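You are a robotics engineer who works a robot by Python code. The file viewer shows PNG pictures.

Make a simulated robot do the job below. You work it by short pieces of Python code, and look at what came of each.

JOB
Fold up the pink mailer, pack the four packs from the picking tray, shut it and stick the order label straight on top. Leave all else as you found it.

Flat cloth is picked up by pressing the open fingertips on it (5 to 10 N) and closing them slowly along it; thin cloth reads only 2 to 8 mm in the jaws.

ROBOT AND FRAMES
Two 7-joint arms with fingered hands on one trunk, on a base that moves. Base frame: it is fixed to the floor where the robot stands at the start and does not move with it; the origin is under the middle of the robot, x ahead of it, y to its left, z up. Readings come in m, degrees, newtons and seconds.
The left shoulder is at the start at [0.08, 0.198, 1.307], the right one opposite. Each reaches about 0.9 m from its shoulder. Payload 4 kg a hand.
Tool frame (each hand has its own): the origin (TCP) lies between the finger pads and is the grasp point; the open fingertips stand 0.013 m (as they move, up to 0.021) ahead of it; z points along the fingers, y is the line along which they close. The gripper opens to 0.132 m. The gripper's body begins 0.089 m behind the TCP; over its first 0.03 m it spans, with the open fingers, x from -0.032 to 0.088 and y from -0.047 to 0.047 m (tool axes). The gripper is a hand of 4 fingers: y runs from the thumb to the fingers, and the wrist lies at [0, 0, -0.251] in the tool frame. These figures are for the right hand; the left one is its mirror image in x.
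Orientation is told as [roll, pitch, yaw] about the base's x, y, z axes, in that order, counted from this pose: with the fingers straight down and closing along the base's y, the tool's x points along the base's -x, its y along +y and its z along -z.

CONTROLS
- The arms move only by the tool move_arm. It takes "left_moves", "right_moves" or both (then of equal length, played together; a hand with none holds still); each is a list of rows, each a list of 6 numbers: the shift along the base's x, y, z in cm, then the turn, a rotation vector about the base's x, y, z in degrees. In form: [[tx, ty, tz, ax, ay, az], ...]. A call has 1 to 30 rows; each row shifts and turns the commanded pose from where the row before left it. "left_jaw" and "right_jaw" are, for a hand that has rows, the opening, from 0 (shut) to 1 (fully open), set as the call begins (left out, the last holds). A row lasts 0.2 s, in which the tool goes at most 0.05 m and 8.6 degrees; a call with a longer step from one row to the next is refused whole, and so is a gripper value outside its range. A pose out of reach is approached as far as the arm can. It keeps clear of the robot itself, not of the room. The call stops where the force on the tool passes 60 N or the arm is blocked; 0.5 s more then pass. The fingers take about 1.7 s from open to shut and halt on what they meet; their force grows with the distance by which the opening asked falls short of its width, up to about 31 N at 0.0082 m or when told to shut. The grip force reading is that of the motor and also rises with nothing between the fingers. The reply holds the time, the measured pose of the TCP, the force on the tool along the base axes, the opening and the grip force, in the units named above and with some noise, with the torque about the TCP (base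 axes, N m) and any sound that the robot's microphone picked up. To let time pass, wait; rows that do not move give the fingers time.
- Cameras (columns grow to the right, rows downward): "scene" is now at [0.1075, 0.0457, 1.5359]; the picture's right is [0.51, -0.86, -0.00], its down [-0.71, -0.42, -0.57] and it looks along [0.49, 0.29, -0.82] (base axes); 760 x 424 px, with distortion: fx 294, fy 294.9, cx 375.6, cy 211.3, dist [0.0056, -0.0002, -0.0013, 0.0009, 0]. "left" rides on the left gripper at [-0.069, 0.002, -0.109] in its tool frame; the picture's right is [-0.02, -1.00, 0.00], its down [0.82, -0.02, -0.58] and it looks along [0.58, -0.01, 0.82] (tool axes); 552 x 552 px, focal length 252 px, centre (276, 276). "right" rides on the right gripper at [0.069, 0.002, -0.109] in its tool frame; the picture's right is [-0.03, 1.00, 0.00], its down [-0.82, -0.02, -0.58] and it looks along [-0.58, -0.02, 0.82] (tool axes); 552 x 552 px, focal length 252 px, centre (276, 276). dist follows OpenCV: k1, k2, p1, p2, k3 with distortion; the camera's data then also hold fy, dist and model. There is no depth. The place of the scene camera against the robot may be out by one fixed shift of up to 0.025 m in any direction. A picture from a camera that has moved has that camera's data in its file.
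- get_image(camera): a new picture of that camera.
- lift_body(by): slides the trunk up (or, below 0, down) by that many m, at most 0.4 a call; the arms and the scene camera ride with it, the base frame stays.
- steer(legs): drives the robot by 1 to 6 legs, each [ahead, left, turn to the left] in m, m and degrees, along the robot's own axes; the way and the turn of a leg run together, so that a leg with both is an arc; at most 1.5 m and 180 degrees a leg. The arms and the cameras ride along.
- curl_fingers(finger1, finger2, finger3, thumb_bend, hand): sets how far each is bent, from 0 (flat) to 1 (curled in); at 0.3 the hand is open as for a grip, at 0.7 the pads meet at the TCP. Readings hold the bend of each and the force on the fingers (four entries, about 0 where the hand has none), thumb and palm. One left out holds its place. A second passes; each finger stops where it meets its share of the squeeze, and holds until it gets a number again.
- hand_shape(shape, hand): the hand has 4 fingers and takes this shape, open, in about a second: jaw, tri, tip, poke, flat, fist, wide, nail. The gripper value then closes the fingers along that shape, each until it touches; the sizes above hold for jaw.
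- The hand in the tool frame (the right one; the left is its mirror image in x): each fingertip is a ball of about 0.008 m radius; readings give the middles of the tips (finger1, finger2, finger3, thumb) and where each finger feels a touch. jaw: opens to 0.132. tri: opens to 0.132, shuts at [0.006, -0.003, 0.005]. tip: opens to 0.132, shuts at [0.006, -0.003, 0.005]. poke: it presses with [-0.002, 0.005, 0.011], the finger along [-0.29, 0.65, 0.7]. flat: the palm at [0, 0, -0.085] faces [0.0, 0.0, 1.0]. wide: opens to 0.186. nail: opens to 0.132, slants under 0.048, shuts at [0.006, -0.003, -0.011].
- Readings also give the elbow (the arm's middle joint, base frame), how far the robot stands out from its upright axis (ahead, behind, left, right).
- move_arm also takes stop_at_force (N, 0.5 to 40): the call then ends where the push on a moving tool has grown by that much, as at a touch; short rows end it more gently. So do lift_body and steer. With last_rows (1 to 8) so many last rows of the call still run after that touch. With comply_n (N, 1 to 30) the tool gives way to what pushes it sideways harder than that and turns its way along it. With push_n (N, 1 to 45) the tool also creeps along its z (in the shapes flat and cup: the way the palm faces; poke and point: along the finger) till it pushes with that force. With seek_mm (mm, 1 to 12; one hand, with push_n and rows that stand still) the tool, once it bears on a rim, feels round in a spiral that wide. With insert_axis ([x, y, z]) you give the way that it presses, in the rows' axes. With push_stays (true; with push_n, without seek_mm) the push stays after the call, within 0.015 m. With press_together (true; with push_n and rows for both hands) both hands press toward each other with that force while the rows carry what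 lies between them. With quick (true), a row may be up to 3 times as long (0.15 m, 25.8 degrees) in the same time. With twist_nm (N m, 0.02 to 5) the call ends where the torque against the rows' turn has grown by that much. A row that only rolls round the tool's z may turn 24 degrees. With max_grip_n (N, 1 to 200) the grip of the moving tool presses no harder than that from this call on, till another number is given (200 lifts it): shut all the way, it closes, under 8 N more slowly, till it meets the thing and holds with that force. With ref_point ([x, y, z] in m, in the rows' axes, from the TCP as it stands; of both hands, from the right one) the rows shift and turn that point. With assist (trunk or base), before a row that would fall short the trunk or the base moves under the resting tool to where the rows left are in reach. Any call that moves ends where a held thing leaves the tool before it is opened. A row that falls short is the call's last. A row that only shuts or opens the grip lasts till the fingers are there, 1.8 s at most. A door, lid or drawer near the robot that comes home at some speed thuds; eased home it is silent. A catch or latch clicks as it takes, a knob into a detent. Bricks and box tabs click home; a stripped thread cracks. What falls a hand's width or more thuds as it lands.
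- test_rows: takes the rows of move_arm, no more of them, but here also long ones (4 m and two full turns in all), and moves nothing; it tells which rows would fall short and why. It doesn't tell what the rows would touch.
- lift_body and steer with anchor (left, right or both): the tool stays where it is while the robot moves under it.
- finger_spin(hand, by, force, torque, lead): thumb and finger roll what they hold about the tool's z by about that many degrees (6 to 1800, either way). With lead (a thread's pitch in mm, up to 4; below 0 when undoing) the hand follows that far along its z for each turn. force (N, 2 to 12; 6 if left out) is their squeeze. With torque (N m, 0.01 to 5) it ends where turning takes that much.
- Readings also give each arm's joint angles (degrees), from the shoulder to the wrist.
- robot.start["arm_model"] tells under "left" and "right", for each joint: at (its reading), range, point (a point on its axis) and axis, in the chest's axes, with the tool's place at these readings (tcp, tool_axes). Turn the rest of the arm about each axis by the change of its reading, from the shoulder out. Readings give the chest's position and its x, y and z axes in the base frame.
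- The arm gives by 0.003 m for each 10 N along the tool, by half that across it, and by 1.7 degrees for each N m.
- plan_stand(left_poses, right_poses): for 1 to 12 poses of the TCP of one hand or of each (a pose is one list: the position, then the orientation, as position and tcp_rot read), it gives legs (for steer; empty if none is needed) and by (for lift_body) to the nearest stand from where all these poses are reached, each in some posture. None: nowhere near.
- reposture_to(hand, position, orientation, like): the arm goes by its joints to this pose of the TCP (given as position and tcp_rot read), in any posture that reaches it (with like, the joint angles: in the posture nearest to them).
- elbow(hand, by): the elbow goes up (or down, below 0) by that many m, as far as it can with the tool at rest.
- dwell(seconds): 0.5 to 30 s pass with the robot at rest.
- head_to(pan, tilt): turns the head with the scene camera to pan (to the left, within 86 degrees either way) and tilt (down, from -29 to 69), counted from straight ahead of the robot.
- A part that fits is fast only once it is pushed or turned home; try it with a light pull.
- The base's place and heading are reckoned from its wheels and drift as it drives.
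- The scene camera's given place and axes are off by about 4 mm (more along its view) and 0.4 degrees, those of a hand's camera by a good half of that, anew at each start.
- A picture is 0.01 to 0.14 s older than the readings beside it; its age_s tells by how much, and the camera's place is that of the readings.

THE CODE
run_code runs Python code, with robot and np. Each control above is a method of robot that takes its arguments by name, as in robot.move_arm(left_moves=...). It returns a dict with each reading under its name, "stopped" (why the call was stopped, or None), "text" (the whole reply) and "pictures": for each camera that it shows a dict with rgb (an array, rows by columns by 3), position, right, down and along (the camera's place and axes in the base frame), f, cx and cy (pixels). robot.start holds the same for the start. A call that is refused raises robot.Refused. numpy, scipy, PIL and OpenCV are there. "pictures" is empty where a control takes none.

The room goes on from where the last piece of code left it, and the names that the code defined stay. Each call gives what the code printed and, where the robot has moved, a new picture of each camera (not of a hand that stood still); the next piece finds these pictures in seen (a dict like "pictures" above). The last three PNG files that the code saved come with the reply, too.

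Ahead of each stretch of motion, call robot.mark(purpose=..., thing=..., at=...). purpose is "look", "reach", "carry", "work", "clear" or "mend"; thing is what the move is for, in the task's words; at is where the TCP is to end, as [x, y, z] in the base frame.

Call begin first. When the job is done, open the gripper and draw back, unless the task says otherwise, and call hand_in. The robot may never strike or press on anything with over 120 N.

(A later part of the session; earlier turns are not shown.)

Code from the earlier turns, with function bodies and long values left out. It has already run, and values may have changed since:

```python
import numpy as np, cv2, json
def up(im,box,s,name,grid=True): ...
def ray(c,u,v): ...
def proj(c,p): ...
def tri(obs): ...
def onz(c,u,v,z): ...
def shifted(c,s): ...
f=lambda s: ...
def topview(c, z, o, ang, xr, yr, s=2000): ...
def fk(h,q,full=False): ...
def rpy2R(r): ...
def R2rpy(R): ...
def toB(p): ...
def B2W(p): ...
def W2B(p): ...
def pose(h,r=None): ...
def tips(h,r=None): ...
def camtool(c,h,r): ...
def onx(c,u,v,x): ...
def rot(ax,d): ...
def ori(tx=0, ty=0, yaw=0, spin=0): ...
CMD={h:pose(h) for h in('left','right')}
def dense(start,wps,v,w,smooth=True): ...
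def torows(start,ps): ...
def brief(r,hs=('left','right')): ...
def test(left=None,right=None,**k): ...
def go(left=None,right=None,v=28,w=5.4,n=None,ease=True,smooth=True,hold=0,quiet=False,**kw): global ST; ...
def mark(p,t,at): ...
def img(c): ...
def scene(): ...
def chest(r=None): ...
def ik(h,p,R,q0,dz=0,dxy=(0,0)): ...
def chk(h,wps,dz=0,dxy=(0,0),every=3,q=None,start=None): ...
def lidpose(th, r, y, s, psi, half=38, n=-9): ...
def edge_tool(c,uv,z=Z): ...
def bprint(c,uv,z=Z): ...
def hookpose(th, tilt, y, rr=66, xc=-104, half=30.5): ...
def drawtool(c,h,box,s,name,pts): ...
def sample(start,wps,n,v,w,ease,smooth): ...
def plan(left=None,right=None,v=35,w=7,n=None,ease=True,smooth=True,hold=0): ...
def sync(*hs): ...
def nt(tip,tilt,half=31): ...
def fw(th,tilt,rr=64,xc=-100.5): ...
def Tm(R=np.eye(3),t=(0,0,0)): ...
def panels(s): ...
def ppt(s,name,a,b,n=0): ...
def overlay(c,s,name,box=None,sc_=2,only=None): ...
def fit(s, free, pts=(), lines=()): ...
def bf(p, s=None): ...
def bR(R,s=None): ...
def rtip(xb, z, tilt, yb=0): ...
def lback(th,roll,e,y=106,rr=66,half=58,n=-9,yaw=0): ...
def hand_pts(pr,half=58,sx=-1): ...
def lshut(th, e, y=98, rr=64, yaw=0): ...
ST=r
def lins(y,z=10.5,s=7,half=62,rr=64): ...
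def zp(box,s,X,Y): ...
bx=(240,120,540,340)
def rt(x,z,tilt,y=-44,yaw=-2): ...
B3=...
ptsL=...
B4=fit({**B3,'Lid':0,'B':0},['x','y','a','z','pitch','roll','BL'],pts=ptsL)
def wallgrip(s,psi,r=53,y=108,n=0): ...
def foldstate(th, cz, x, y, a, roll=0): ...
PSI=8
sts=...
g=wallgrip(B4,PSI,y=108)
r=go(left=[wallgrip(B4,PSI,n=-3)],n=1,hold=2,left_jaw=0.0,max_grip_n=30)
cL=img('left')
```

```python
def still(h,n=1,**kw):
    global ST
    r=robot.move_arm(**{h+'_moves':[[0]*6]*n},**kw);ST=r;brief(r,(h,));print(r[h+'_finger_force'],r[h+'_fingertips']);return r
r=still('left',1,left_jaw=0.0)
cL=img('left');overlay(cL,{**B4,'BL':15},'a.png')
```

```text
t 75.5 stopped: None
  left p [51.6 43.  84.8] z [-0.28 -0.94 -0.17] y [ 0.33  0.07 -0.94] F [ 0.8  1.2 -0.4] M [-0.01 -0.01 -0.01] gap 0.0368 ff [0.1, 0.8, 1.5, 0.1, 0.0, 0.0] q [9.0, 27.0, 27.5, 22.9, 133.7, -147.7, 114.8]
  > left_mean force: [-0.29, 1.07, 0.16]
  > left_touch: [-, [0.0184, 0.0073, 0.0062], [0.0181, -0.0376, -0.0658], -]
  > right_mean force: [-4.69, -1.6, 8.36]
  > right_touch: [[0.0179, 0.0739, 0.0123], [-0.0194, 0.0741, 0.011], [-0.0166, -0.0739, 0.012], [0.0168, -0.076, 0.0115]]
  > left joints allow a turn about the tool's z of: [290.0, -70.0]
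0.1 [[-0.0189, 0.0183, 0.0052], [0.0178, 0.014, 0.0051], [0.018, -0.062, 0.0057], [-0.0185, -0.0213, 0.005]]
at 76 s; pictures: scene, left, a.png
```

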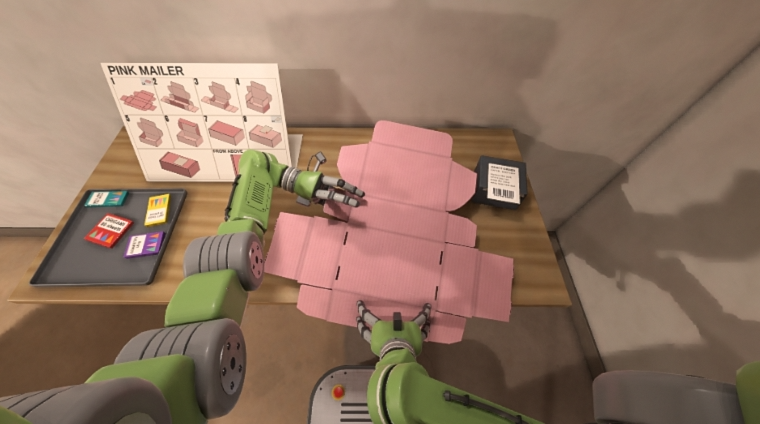

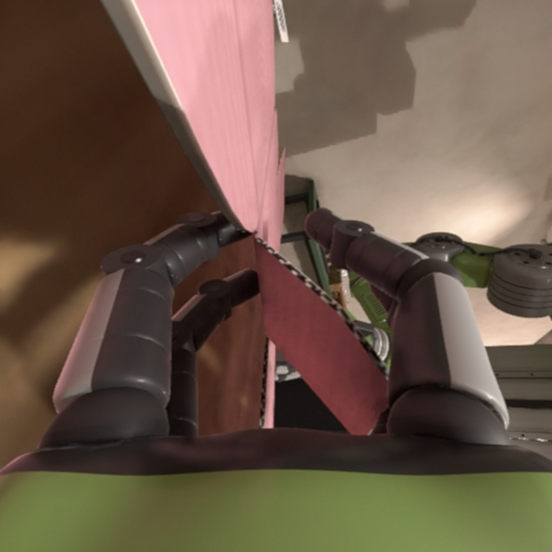

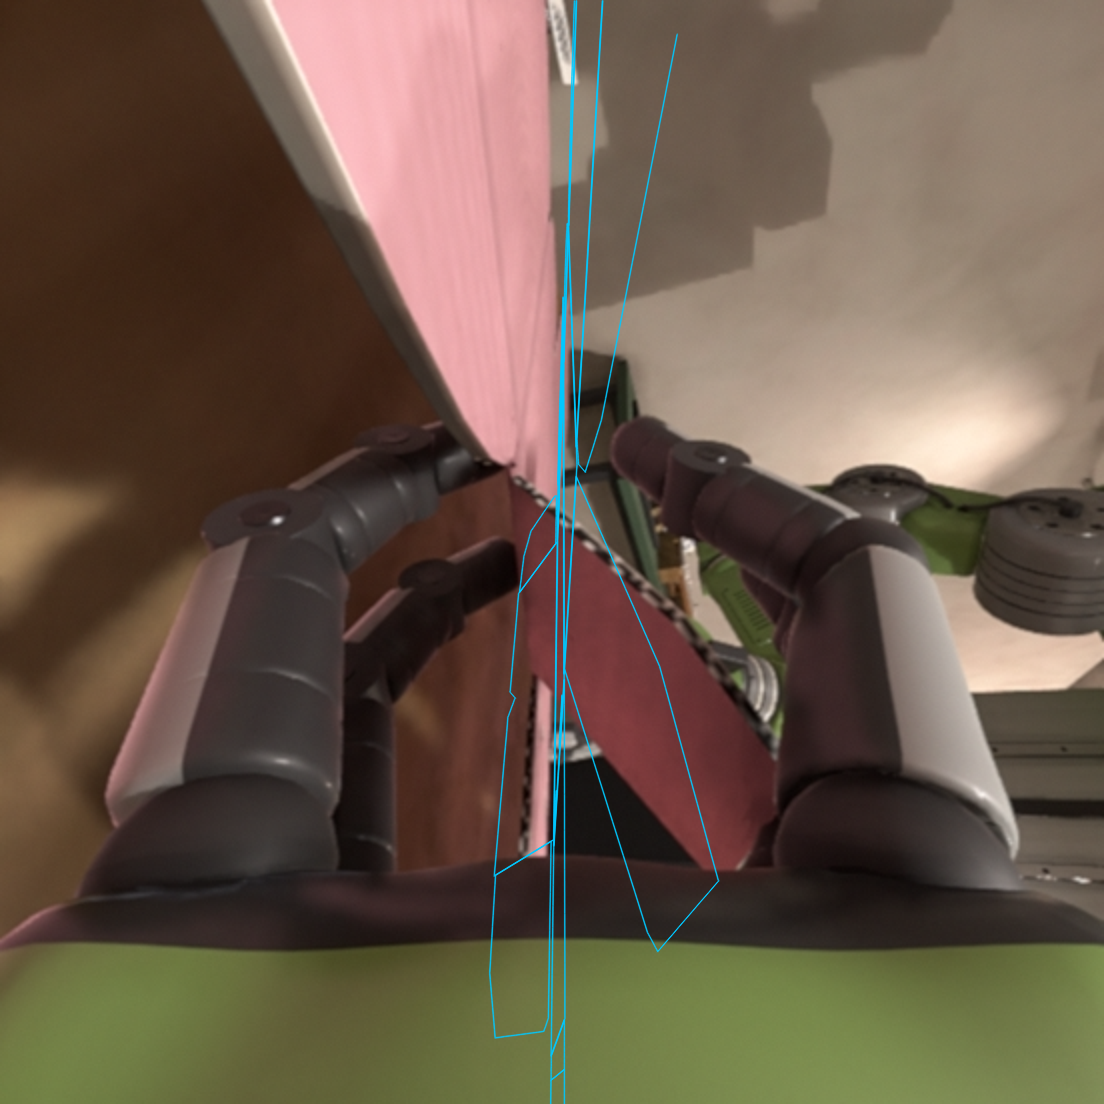

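```python
r=still('left',6,left_jaw=0.0)
cL=img('left');overlay(cL,{**B4,'BL':15},'a.png')
```

```text
t 78.6 stopped: None
  left p [52.6 42.1 83.9] z [-0.29 -0.94 -0.16] y [ 0.34  0.06 -0.94] F [-1.9 -1.7  0. ] M [-0.14 -0.34  0.07] gap 0.0076 ff [22.1, 14.1, 0.9, 0.1, 33.2, 0.0] q [8.9, 27.3, 26.9, 22.8, 134.0, -147.8, 113.9]
  > left_mean force: [-1.68, -2.01, -0.16]
  > left_touch: [[-0.0186, 0.0031, 0.0017], [0.0173, -0.0037, 0.0006], [0.0208, -0.0089, 0.0042], [-0.0181, -0.0006, 0.0038]]
  > right_mean force: [-2.71, -0.78, 7.04]
  > right_touch: [[0.0176, 0.0739, 0.0133], [-0.0189, 0.075, 0.0106], [-0.0169, -0.074, 0.0125], [0.017, -0.0743, 0.0119]]
  > left joints allow a turn about the tool's z of: [290.0, -70.0]
29.7 [[-0.0185, 0.0073, 0.0019], [0.0183, 0.001, 0.0008], [0.0177, -0.0148, 0.0044], [-0.0187, -0.0039, 0.0033]]
at 79 s; pictures: scene, left, a.png
```

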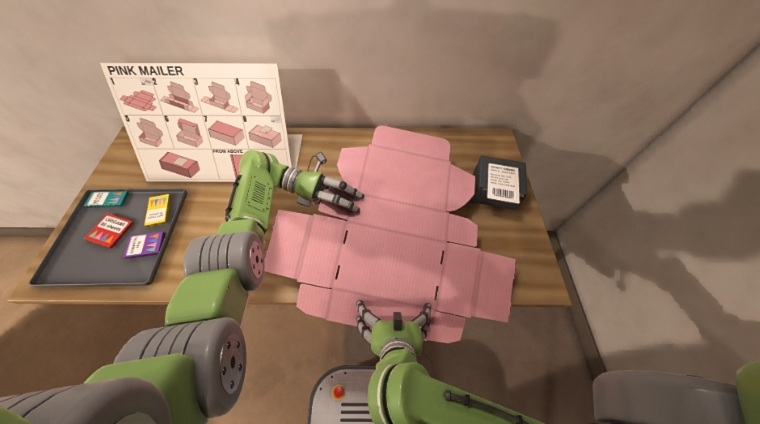

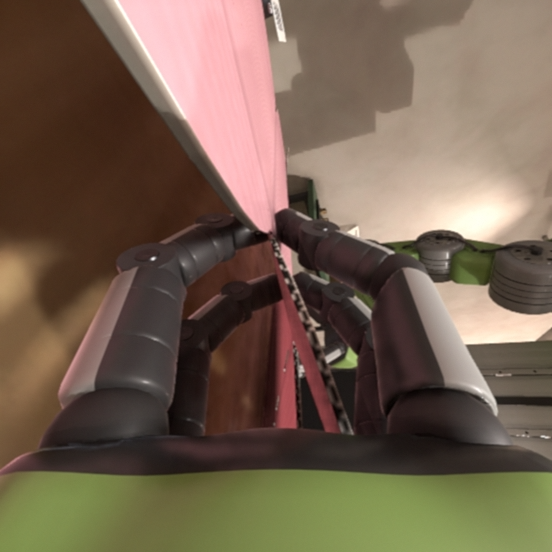

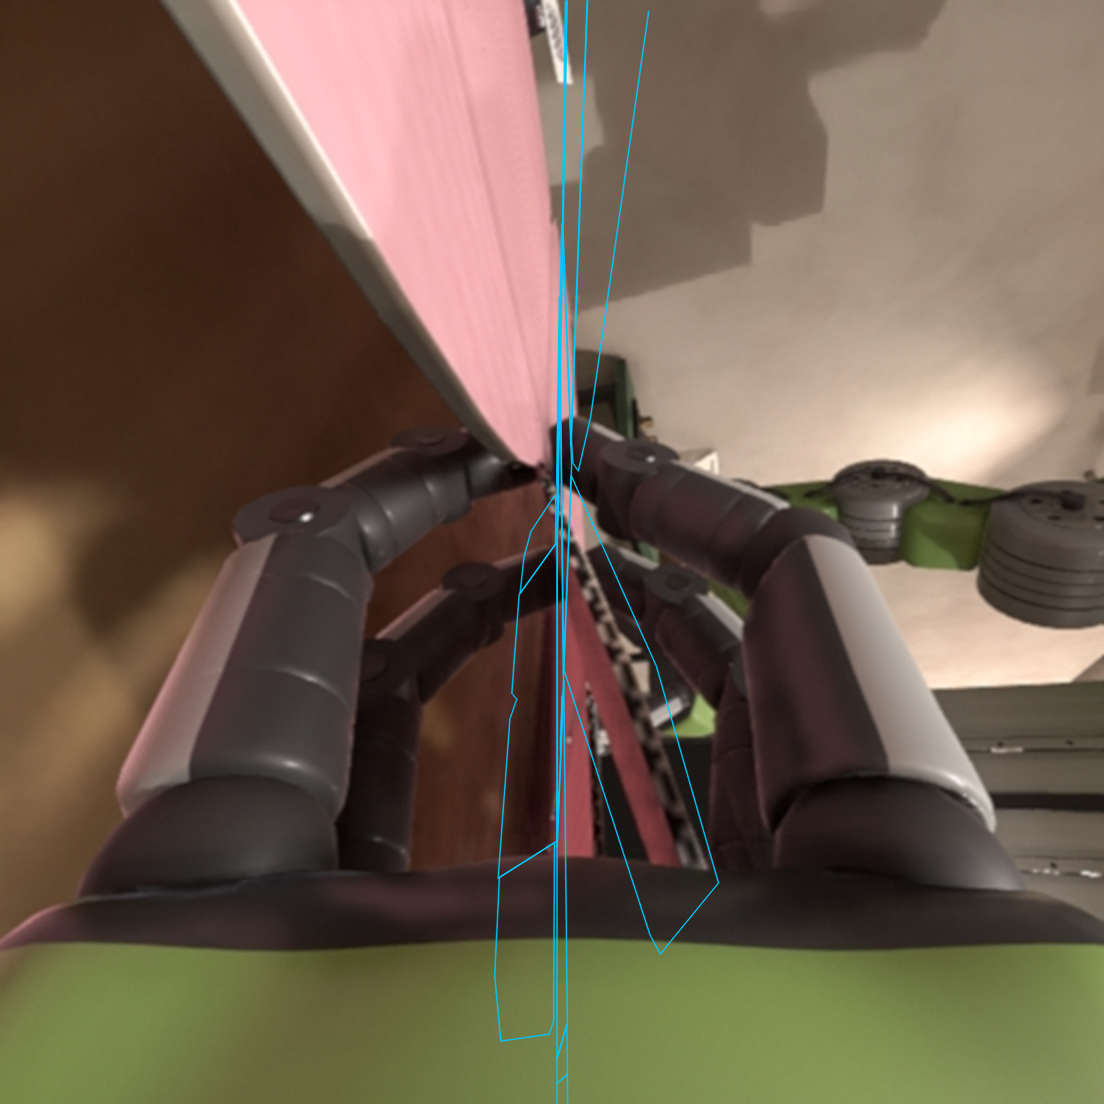

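```python
sts=[foldstate(28,50,-84,-32,-8,4),foldstate(48,24,-78,-20,-3,1),foldstate(68,4,-75,-12,1)]
wl=[wallgrip(s_,PSI,n=-2) for s_ in sts]
wr=[rt(-197,20,38),(np.array([-200,-110,65]),ori(tx=15,ty=30))]
test(left=wl,right=wr)
mark("work","mailer back wall",wl[-1][0])
r=go(right=[rt(-197,22,38)],n=2,quiet=True)
r=go(left=wl,right=wr[1:],v=15,w=4.5,hold=3)
print(r['left_fingertips'])
cL=img('left');cR=img('right');sc=scene()
overlay(sc,sts[-1],'c.png',bx,5);overlay(cR,sts[-1],'b.png');overlay(cL,sts[-1],'a.png')
```

```text
10 rows: every row is in reach
left fingertips at the last pose, as now bent (base frame): [[0.471, 0.486, 0.866], [0.45, 0.484, 0.835], [0.437, 0.476, 0.841], [0.461, 0.481, 0.871]]
right fingertips at the last pose, as now bent (base frame): [[0.267, 0.277, 0.861], [0.296, 0.288, 0.879], [0.363, 0.158, 0.845], [0.333, 0.15, 0.827]]
t 83.5 stopped: None
  left p [21.8 98.1 52.7] z [-0.03 -0.99 -0.13] y [ 0.92  0.02 -0.38] F [-0.3  0.2  1.4] M [0.05 0.39 0.01] gap 0.0079 ff [32.7, 5.4, 10.2, 0.0, 29.2, 0.0] q [19.2, 9.8, 24.3, 47.9, 134.2, -141.7, 66.4]
  right p [-201.  -110.2   58.3] z [ 0.48  0.27 -0.84] y [-0.14  0.96  0.23] F [-0.2 -0.5 -0.5] M [-0.01 -0.02  0.01] gap 0.1316 ff [0.0, 0.1, 0.0, 0.0, 0.0, 0.1] q [-16.3, -61.5, 21.4, 146.5, 161.4, 87.9, 76.3]
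  > left_mean force: [-0.24, -0.09, 1.72]
  > left_touch: [[-0.0187, 0.0068, 0.0034], [0.0164, -0.0089, -0.0001], [0.0212, -0.0149, 0.0048], [-0.0171, 0.0021, 0.0005]]
  > right_mean force: [-0.04, 0.1, 0.28]
  > left joints allow a turn about the tool's z of: [240.0, -120.0]
  > right joints allow a turn about the tool's z of: [90.0, -250.0]
[[-0.0188, 0.0115, 0.0025], [0.0176, -0.0035, 0.0], [0.018, -0.0194, 0.0041], [-0.0186, -0.0019, 0.0008]]
at 84 s; pictures: scene, right, left, c.png, b.png, a.png
```

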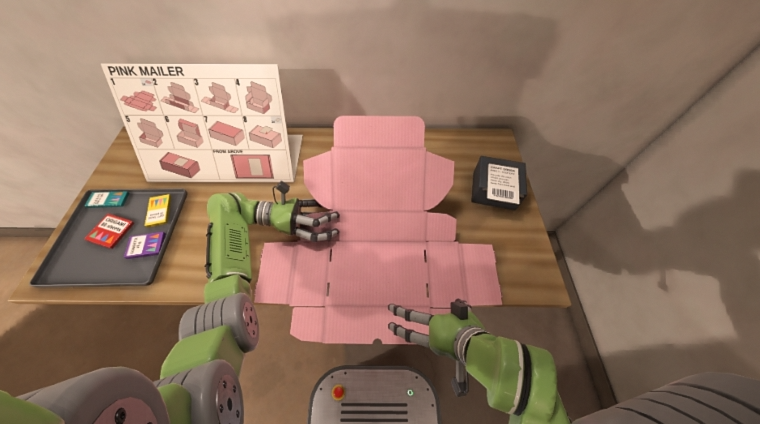

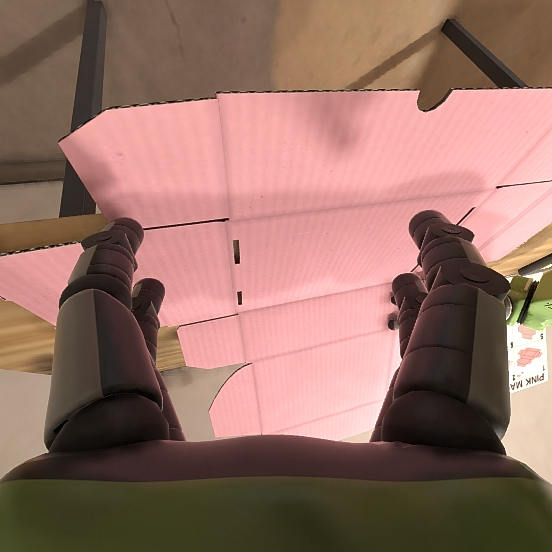

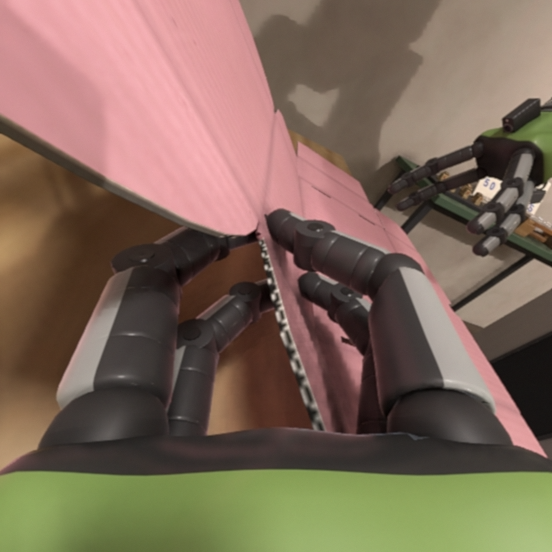

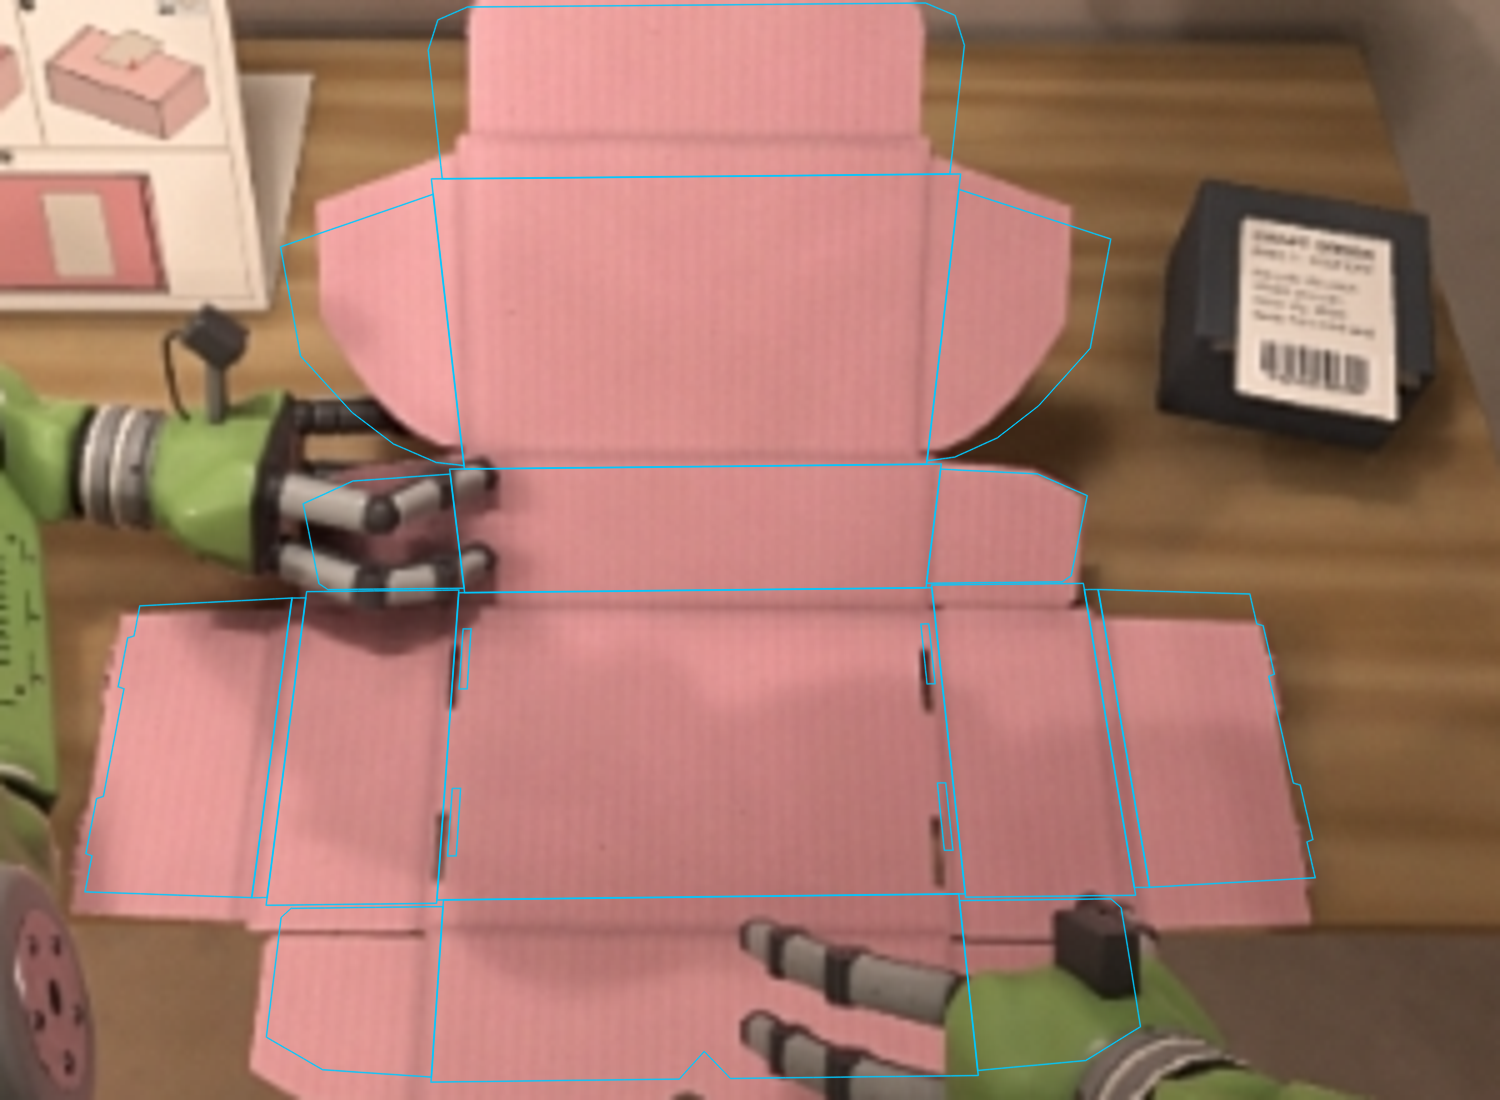

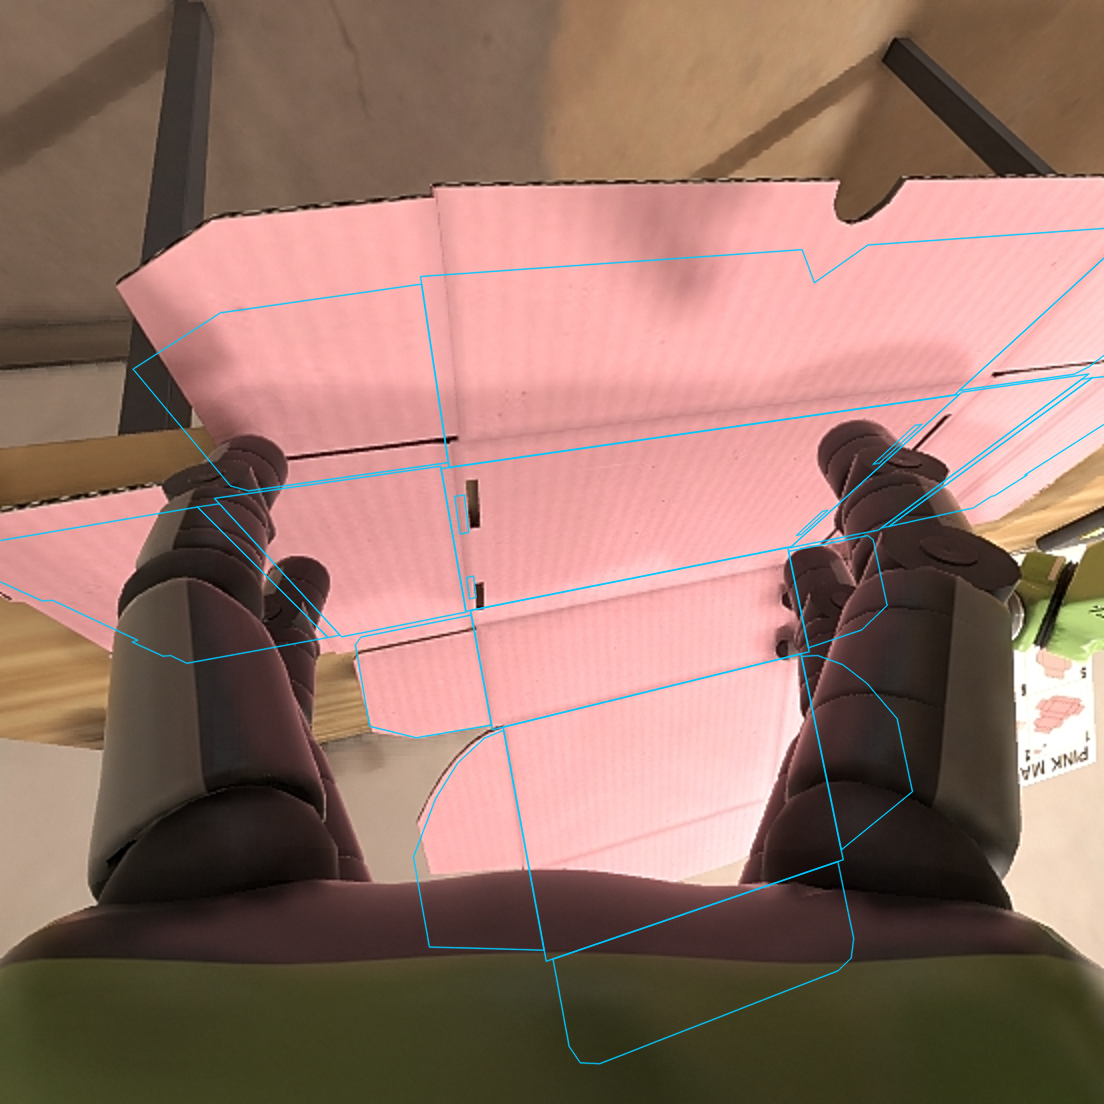

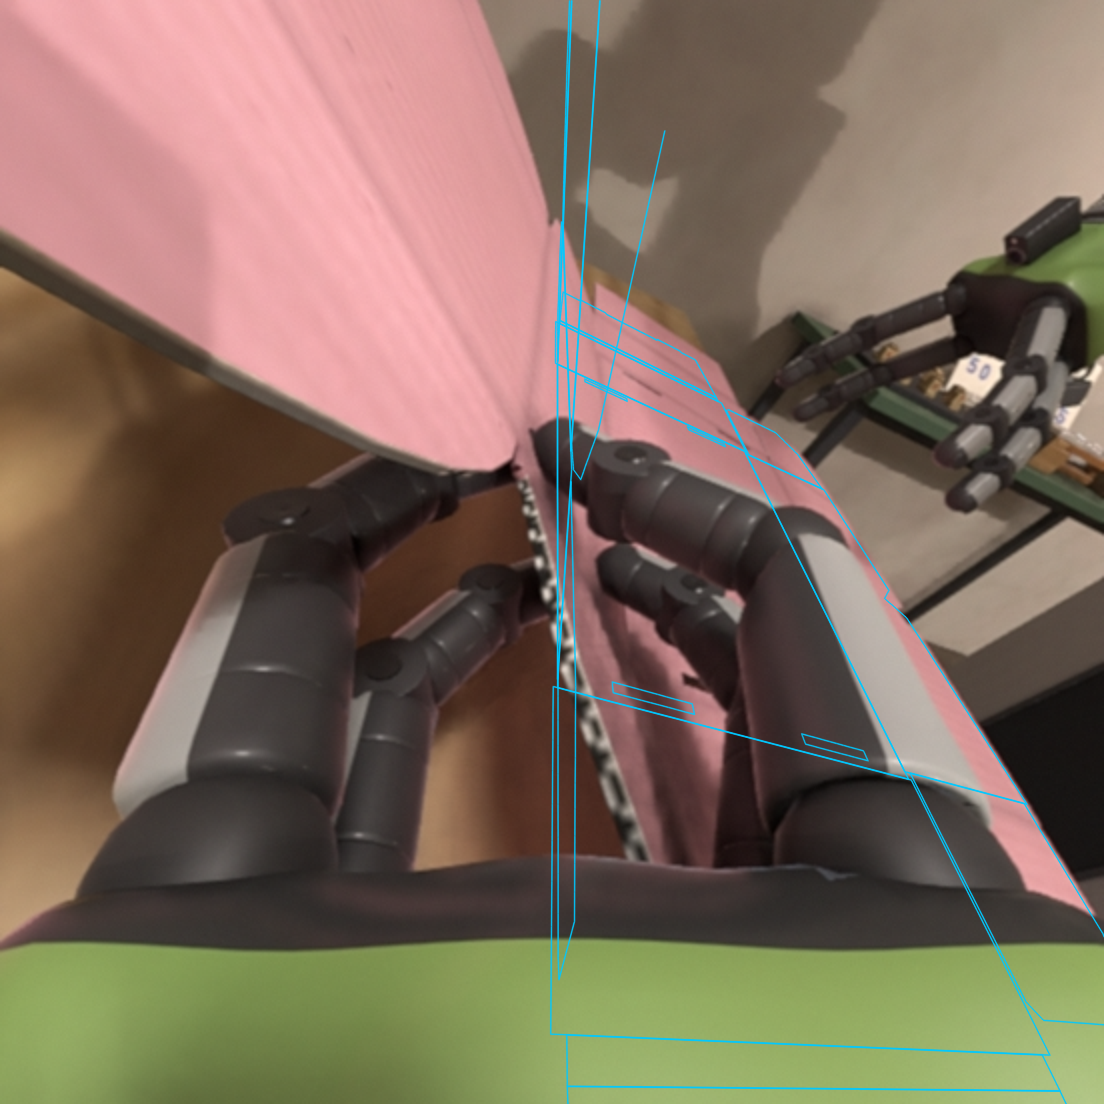

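```python
BS5=fit(dict(x=-88,y=-8,a=0,z=8,pitch=3,roll=0,B=42,Lid=0,F=0),['x','y','a','z','pitch','roll','B','Lid','F'],pts=[(cR,(236,240),'bottom',(-57,-115,1)),(cR,(238,263.5),'bottom',(-25,-115,1)),(cR,(239.5,291.5),'bottom',(25,-115,1)),(cR,(240,304),'bottom',(57,-115,1)),(cR,(474,207.5),'bottom',(-57,115,1)),(cR,(216,92.5),'F',(-77,-117.5)),(cR,(418,90),'F',(-77,-11)),(cR,(451,89),'F',(-77,11)),(cR,(251,363.5),'Lid',(0,-110.5)),(cR,(209,411),'DR',(64,-68))]+[(sc,zp(bx,5,*a),k,b) for a,k,b in[((456,645),'bottom',(57,115)),((438,880),'bottom',(-57,115)),((924,648),'bottom',(57,-115)),((940,885),'bottom',(-57,-115)),((316,204),'DL',(119,68)),((1072,207),'DR',(119,-68)),((456,135),'Lid',(150,110.5)),((929,137),'Lid',(150,-110.5))]])
overlay(sc,BS5,'c.png',bx,5)
T=panels(BS5)['B'][0];Ti=np.linalg.inv(T)
print([(Ti@np.r_[t,1])[:3].round(1) for t in tips('left')],ppt(BS5,'B',0,117),ppt(BS5,'B',0,-117))
```

```text
{'x': -89.6, 'y': -8.4, 'a': -0.1, 'z': 11.4, 'pitch': 5.4, 'roll': -0.2, 'B': 44.4, 'Lid': -10.9, 'F': -4.2} res [-0.8  0.6 -1.2  0.3 -0.8 -1.  -0.4 -0.5  0.9 -0.9  1.4  0.6 -0.3 -0.7  0.1 -0.3  1.2  0.3 -0.8 -0.5  0.1 -0.7 -0.  -0.1  0.3 -0.8  0.6 -0.5 -0.5
 -0.7  0.3 -0.9  0.1 -0.3  0.2 -0.5]
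[array([ 69.5, 101.8,  -9.6]), array([ 30.9, 108.9,  -6.1]), array([ 25.1, 104.5,   8.6]), array([ 65.4, 103.2,   3.2])] [-12.6992 108.4652  18.2397] [ -13.1845 -125.5328   19.0529]
at 84 s; pictures: c.png
```

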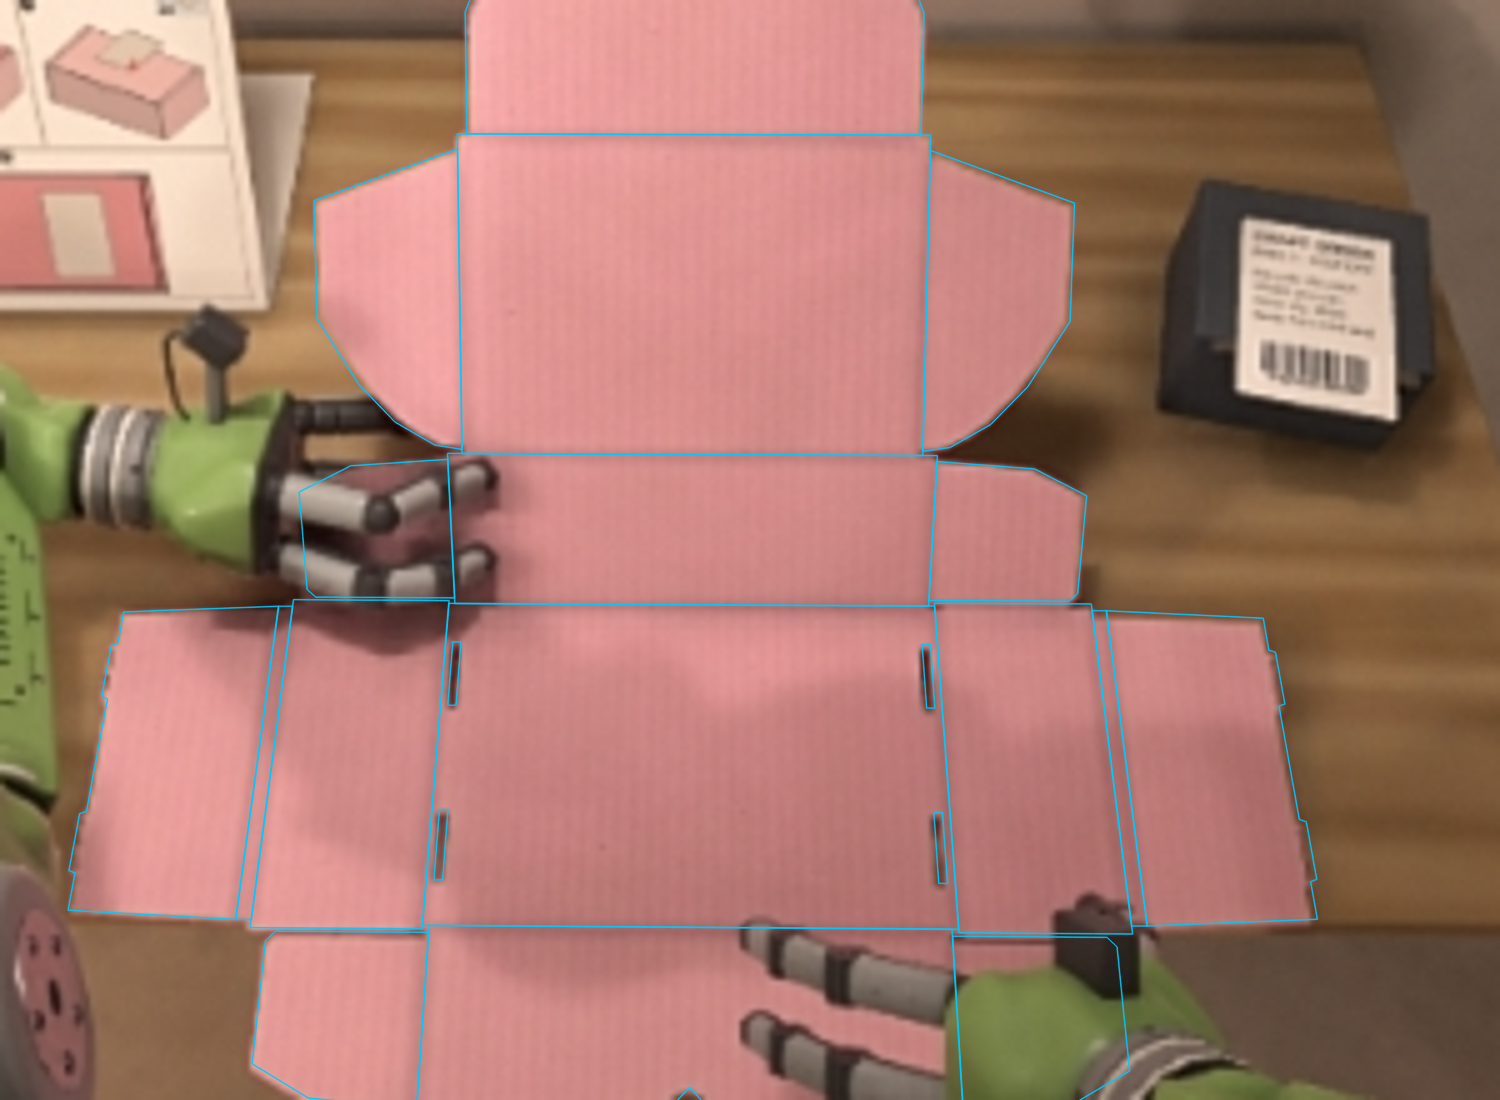

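```python
BS=dict(x=-72,y=-8,a=0,F=0,B=69,Lid=-11)
def Rroll(roll,psi=PSI):
    p=np.radians(psi);z=np.array([-np.sin(p),-np.cos(p),0]);yv=np.array([0,0,-1.])
    return rot('y',-roll)@np.stack([np.cross(yv,z),yv,z],1)
R88=Rroll(88);pp=np.array([5+24.2,95,65.]);lp=pp-R88@np.array([-18.7,4.8,2])
print(lp)
mark("work","mailer back wall",lp)
r=go(left=[(lp,R88)],right=[rtip(-50,40,36,-25),rtip(-25,22,38,-5)],v=20,w=4.5,hold=2)
cR=img('right');sc=scene();cL=img('left')
overlay(sc,BS,'c.png',bx,5);overlay(cR,BS,'b.png')
```

```text
[23.7664 99.5831 46.939 ]
t 86.5 stopped: None
  left p [ 25.9 100.4  45.9] z [ 0.   -0.99 -0.14] y [ 1.    0.01 -0.04] F [-2.5 -0.7  2.9] M [-0.01  0.38  0.05] gap 0.0087 ff [33.9, 5.9, 10.4, 0.0, 32.0, 0.0] q [19.7, 9.8, 21.2, 51.5, 131.9, -138.6, 44.7]
  right p [-85.9 -12.9  29. ] z [ 0.61  0.01 -0.79] y [-0.  1.  0.] F [-1.  -0.2  0. ] M [0.01 0.03 0.01] gap 0.1316 ff [0.0, 0.1, 0.1, 0.0, 0.0, 0.1] q [-50.3, -32.1, 31.4, 114.5, 118.3, 106.0, 101.4]
  > left_mean force: [-0.84, 0.14, 2.54]
  > left_touch: [[-0.0199, 0.0067, 0.0022], [0.0165, -0.0093, -0.0007], [0.021, -0.0153, 0.0046], [-0.0165, 0.0033, 0.0017]]
  > right_mean force: [-0.17, 0.24, -0.18]
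  > left joints allow a turn about the tool's z of: [220.0, -150.0]
  > right joints allow a turn about the tool's z of: [70.0, -290.0]
at 86 s; pictures: scene, right, left, c.png, b.png
```

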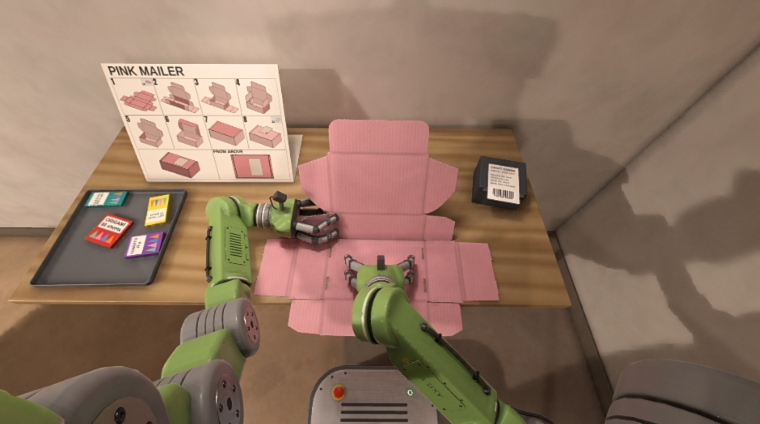

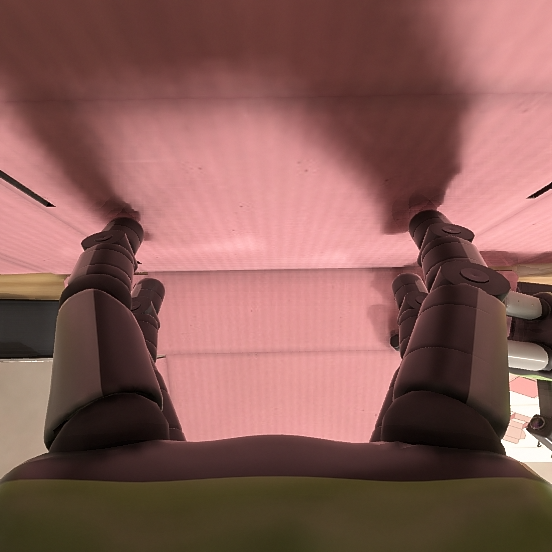

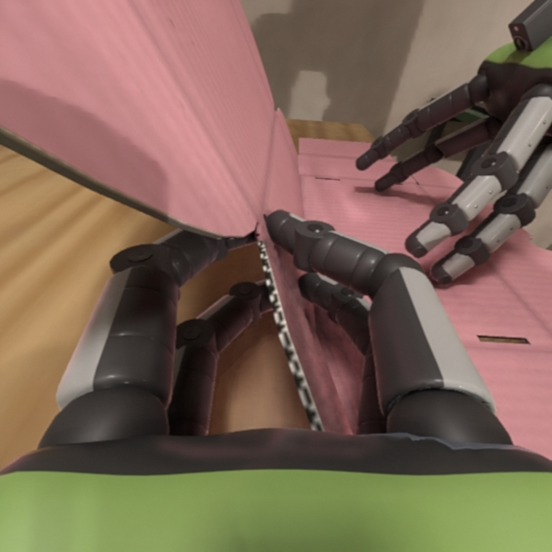

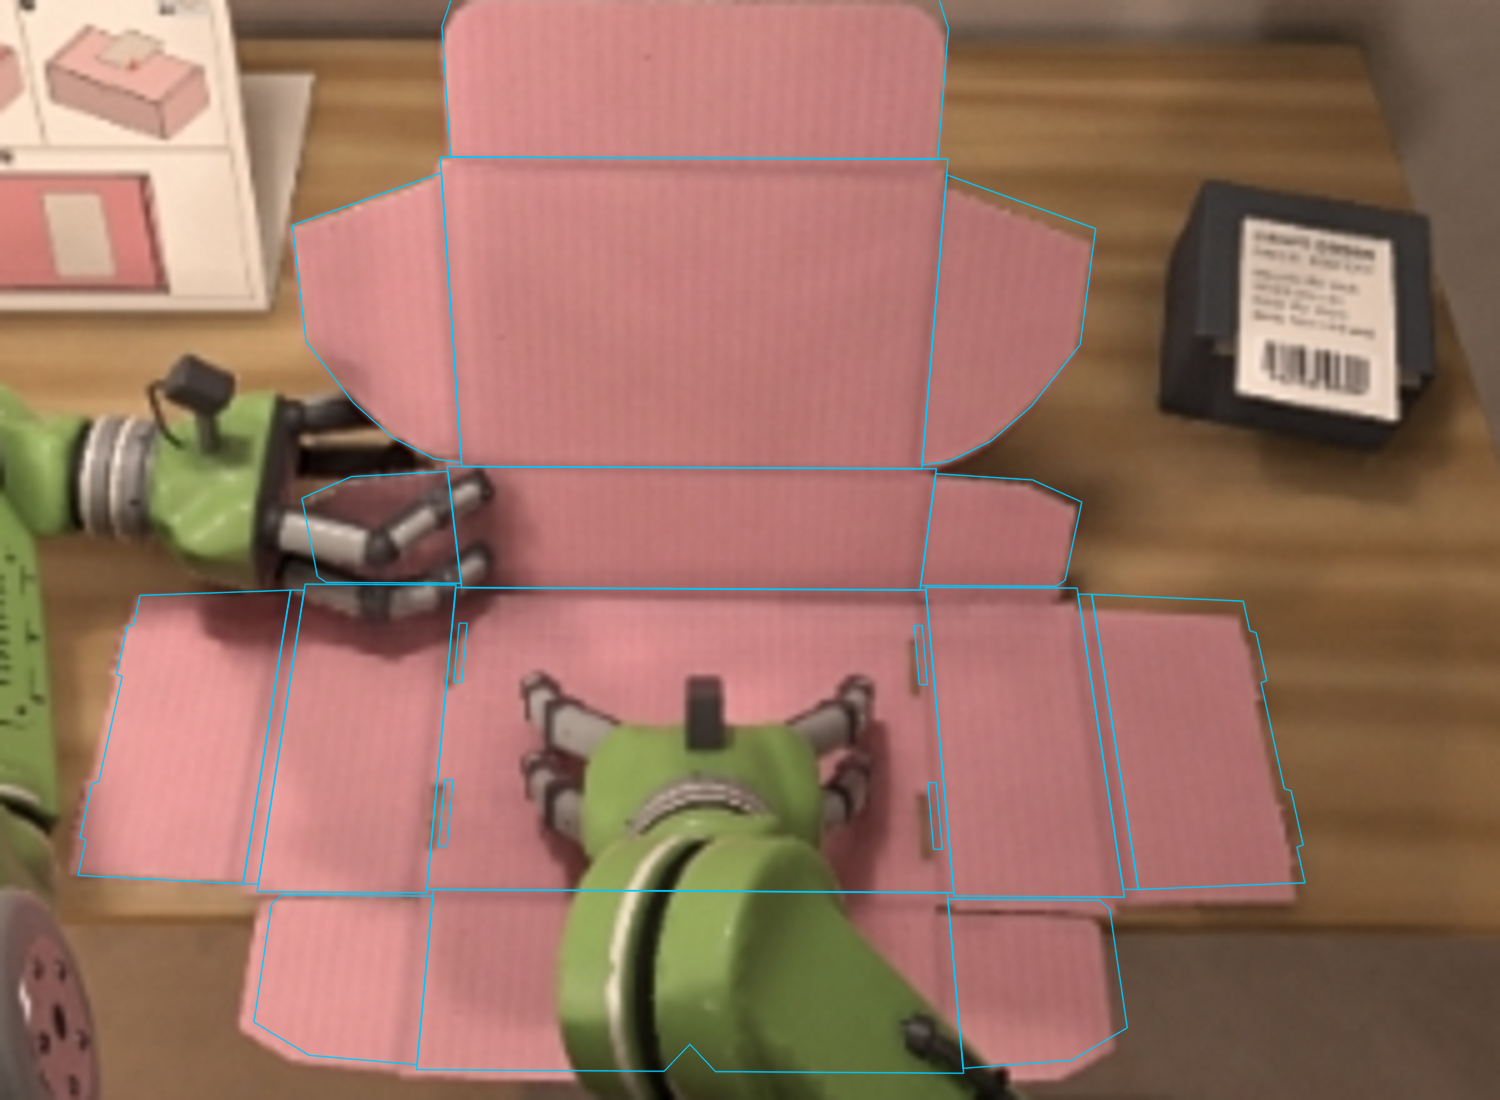

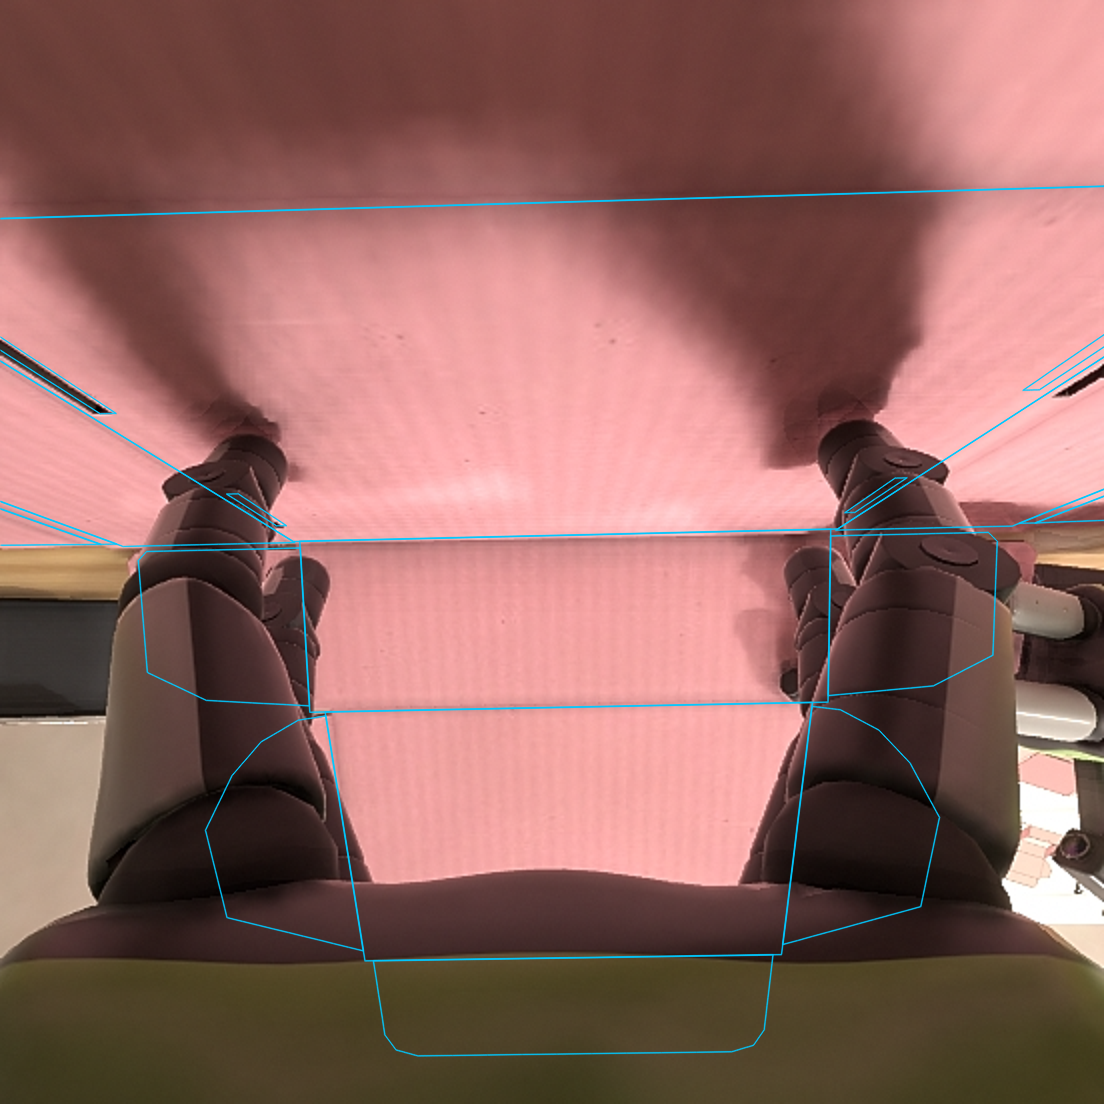

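```python
BS=dict(x=-74,y=-6,a=-0.7,F=0,B=68,Lid=-11)
sync('right')
p0,R0_=CMD['right']
mark("work","pink mailer",p0+[-3,0,-15])
r=go(right=[(p0+[-3,0,-5],R0_),(p0+[-3,0,-15.5],R0_)],n=3,hold=2)
def lpush(th,rr=60,roll=90,psi=9,y=102,half=40.5):
    R=Rroll(roll,psi);tip=np.array([77,0,1])+rot('y',-th)@np.array([rr,y,-9])
    return bf(tip-R@np.array([18.3,half,5])),bR(R)
wl=[lpush(72,36),lpush(84,50),lpush(100,59),lpush(116,61),lpush(133,62)]
for w_ in wl: print(hand_pts(w_,40.5))
test(left=wl,v=9)
```

```text
t 88.0 stopped: None
  right p [-87.6 -11.9  24.9] z [ 0.62  0.01 -0.78] y [-0.    1.    0.01] F [ 0.9 -1.9 23.9] M [-0.16  0.22  0.02] gap 0.1305 ff [11.3, 0.0, 0.0, 0.0, 12.3, 0.1] q [-50.8, -32.2, 30.4, 114.6, 118.7, 104.4, 103.1]
  > left_mean force: [0.4, 0.09, 2.22]
  > left_touch: [[-0.0195, 0.0073, 0.0016], [0.0156, -0.009, 0.0005], [0.0207, -0.0145, 0.0049], [-0.0172, 0.0031, 0.0009]]
  > right_mean force: [0.58, -2.2, 23.52]
  > right_touch: [[0.0223, 0.0799, 0.0106], -, -, [0.0217, -0.0828, 0.01]]
  > right joints allow a turn about the tool's z of: [70.0, -290.0]
{'f1': array([97., 96., 68.]), 'f2': array([ 97., 102.,  33.]), 'f3': array([ 16., 102.,  33.]), 'th': array([16., 96., 68.]), 'cam': array([ 56., 205., 148.]), 'blk': array([ 56., 231.,  16.]), 'wr': array([ 56., 352.,  91.])}
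{'f1': array([91., 96., 86.]), 'f2': array([ 91., 102.,  50.]), 'f3': array([ 10., 102.,  50.]), 'th': array([10., 96., 86.]), 'cam': array([ 51., 205., 166.]), 'blk': array([ 51., 231.,  33.]), 'wr': array([ 51., 352., 108.])}
{'f1': array([76., 96., 97.]), 'f2': array([ 76., 102.,  61.]), 'f3': array([ -5., 102.,  61.]), 'th': array([-5., 96., 97.]), 'cam': array([ 35., 205., 177.]), 'blk': array([ 35., 231.,  44.]), 'wr': array([ 35., 352., 119.])}
{'f1': array([58., 96., 96.]), 'f2': array([ 58., 102.,  60.]), 'f3': array([-23., 102.,  60.]), 'th': array([-23.,  96.,  96.]), 'cam': array([ 18., 205., 176.]), 'blk': array([ 18., 231.,  43.]), 'wr': array([ 18., 352., 118.])}
{'f1': array([41., 96., 88.]), 'f2': array([ 41., 102.,  53.]), 'f3': array([-40., 102.,  53.]), 'th': array([-40.,  96.,  88.]), 'cam': array([  1., 205., 168.]), 'blk': array([  1., 231.,  36.]), 'wr': array([  1., 352., 111.])}
15 rows: every row is in reach
left fingertips at the last pose, as now bent (base frame): [[0.379, 0.453, 0.888], [0.364, 0.456, 0.853], [0.35, 0.448, 0.852], [0.367, 0.451, 0.889]]
at 88 s; pictures: scene, right
```

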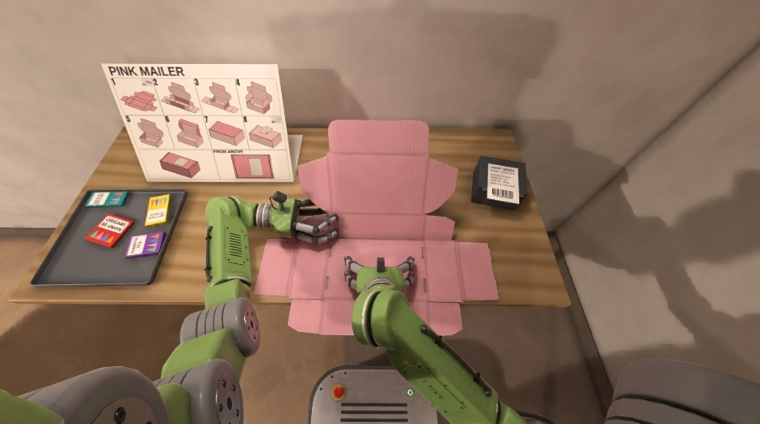

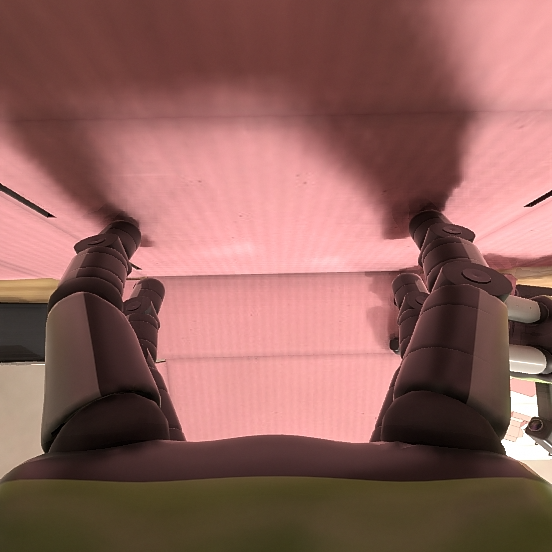

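```python
mark("work","mailer back wall",wl[-1][0])
r=go(left=wl,v=10,left_jaw=0.49,hold=4)
print(r['left_fingertips'])
cR=img('right');sc=scene();cL=img('left')
overlay(sc,{**BS,'B':132},'c.png',bx,5);overlay(cL,{**BS,'B':132},'a.png')
```

```text
t 92.0 stopped: None
  left p [-66.8  99.6  80.9] z [ 0.01 -0.99 -0.15] y [ 1.   -0.    0.05] F [20.6 -0.1 12. ] M [-0.01 -0.83  0.11] gap 0.0658 ff [0.6, 21.8, 0.0, 0.1, 0.0, 0.0] q [24.6, -14.2, 35.7, 70.6, 145.2, -152.3, 59.3]
  > left_mean force: [17.06, 5.92, 13.31]
  > left_touch: [[-0.0166, 0.0325, 0.0048], [0.0187, 0.0426, 0.0045], -, -]
  > right_mean force: [-1.88, -6.67, 31.9]
  > right_touch: [[0.023, 0.0829, 0.0101], -, -, [0.0231, -0.0805, 0.0111]]
  > left joints allow a turn about the tool's z of: [240.0, -140.0]
[[-0.0185, 0.0394, 0.0051], [0.018, 0.0461, 0.0051], [0.018, -0.0414, 0.0057], [-0.0184, -0.0396, 0.0056]]
at 92 s; pictures: scene, right, left, c.png, a.png
```

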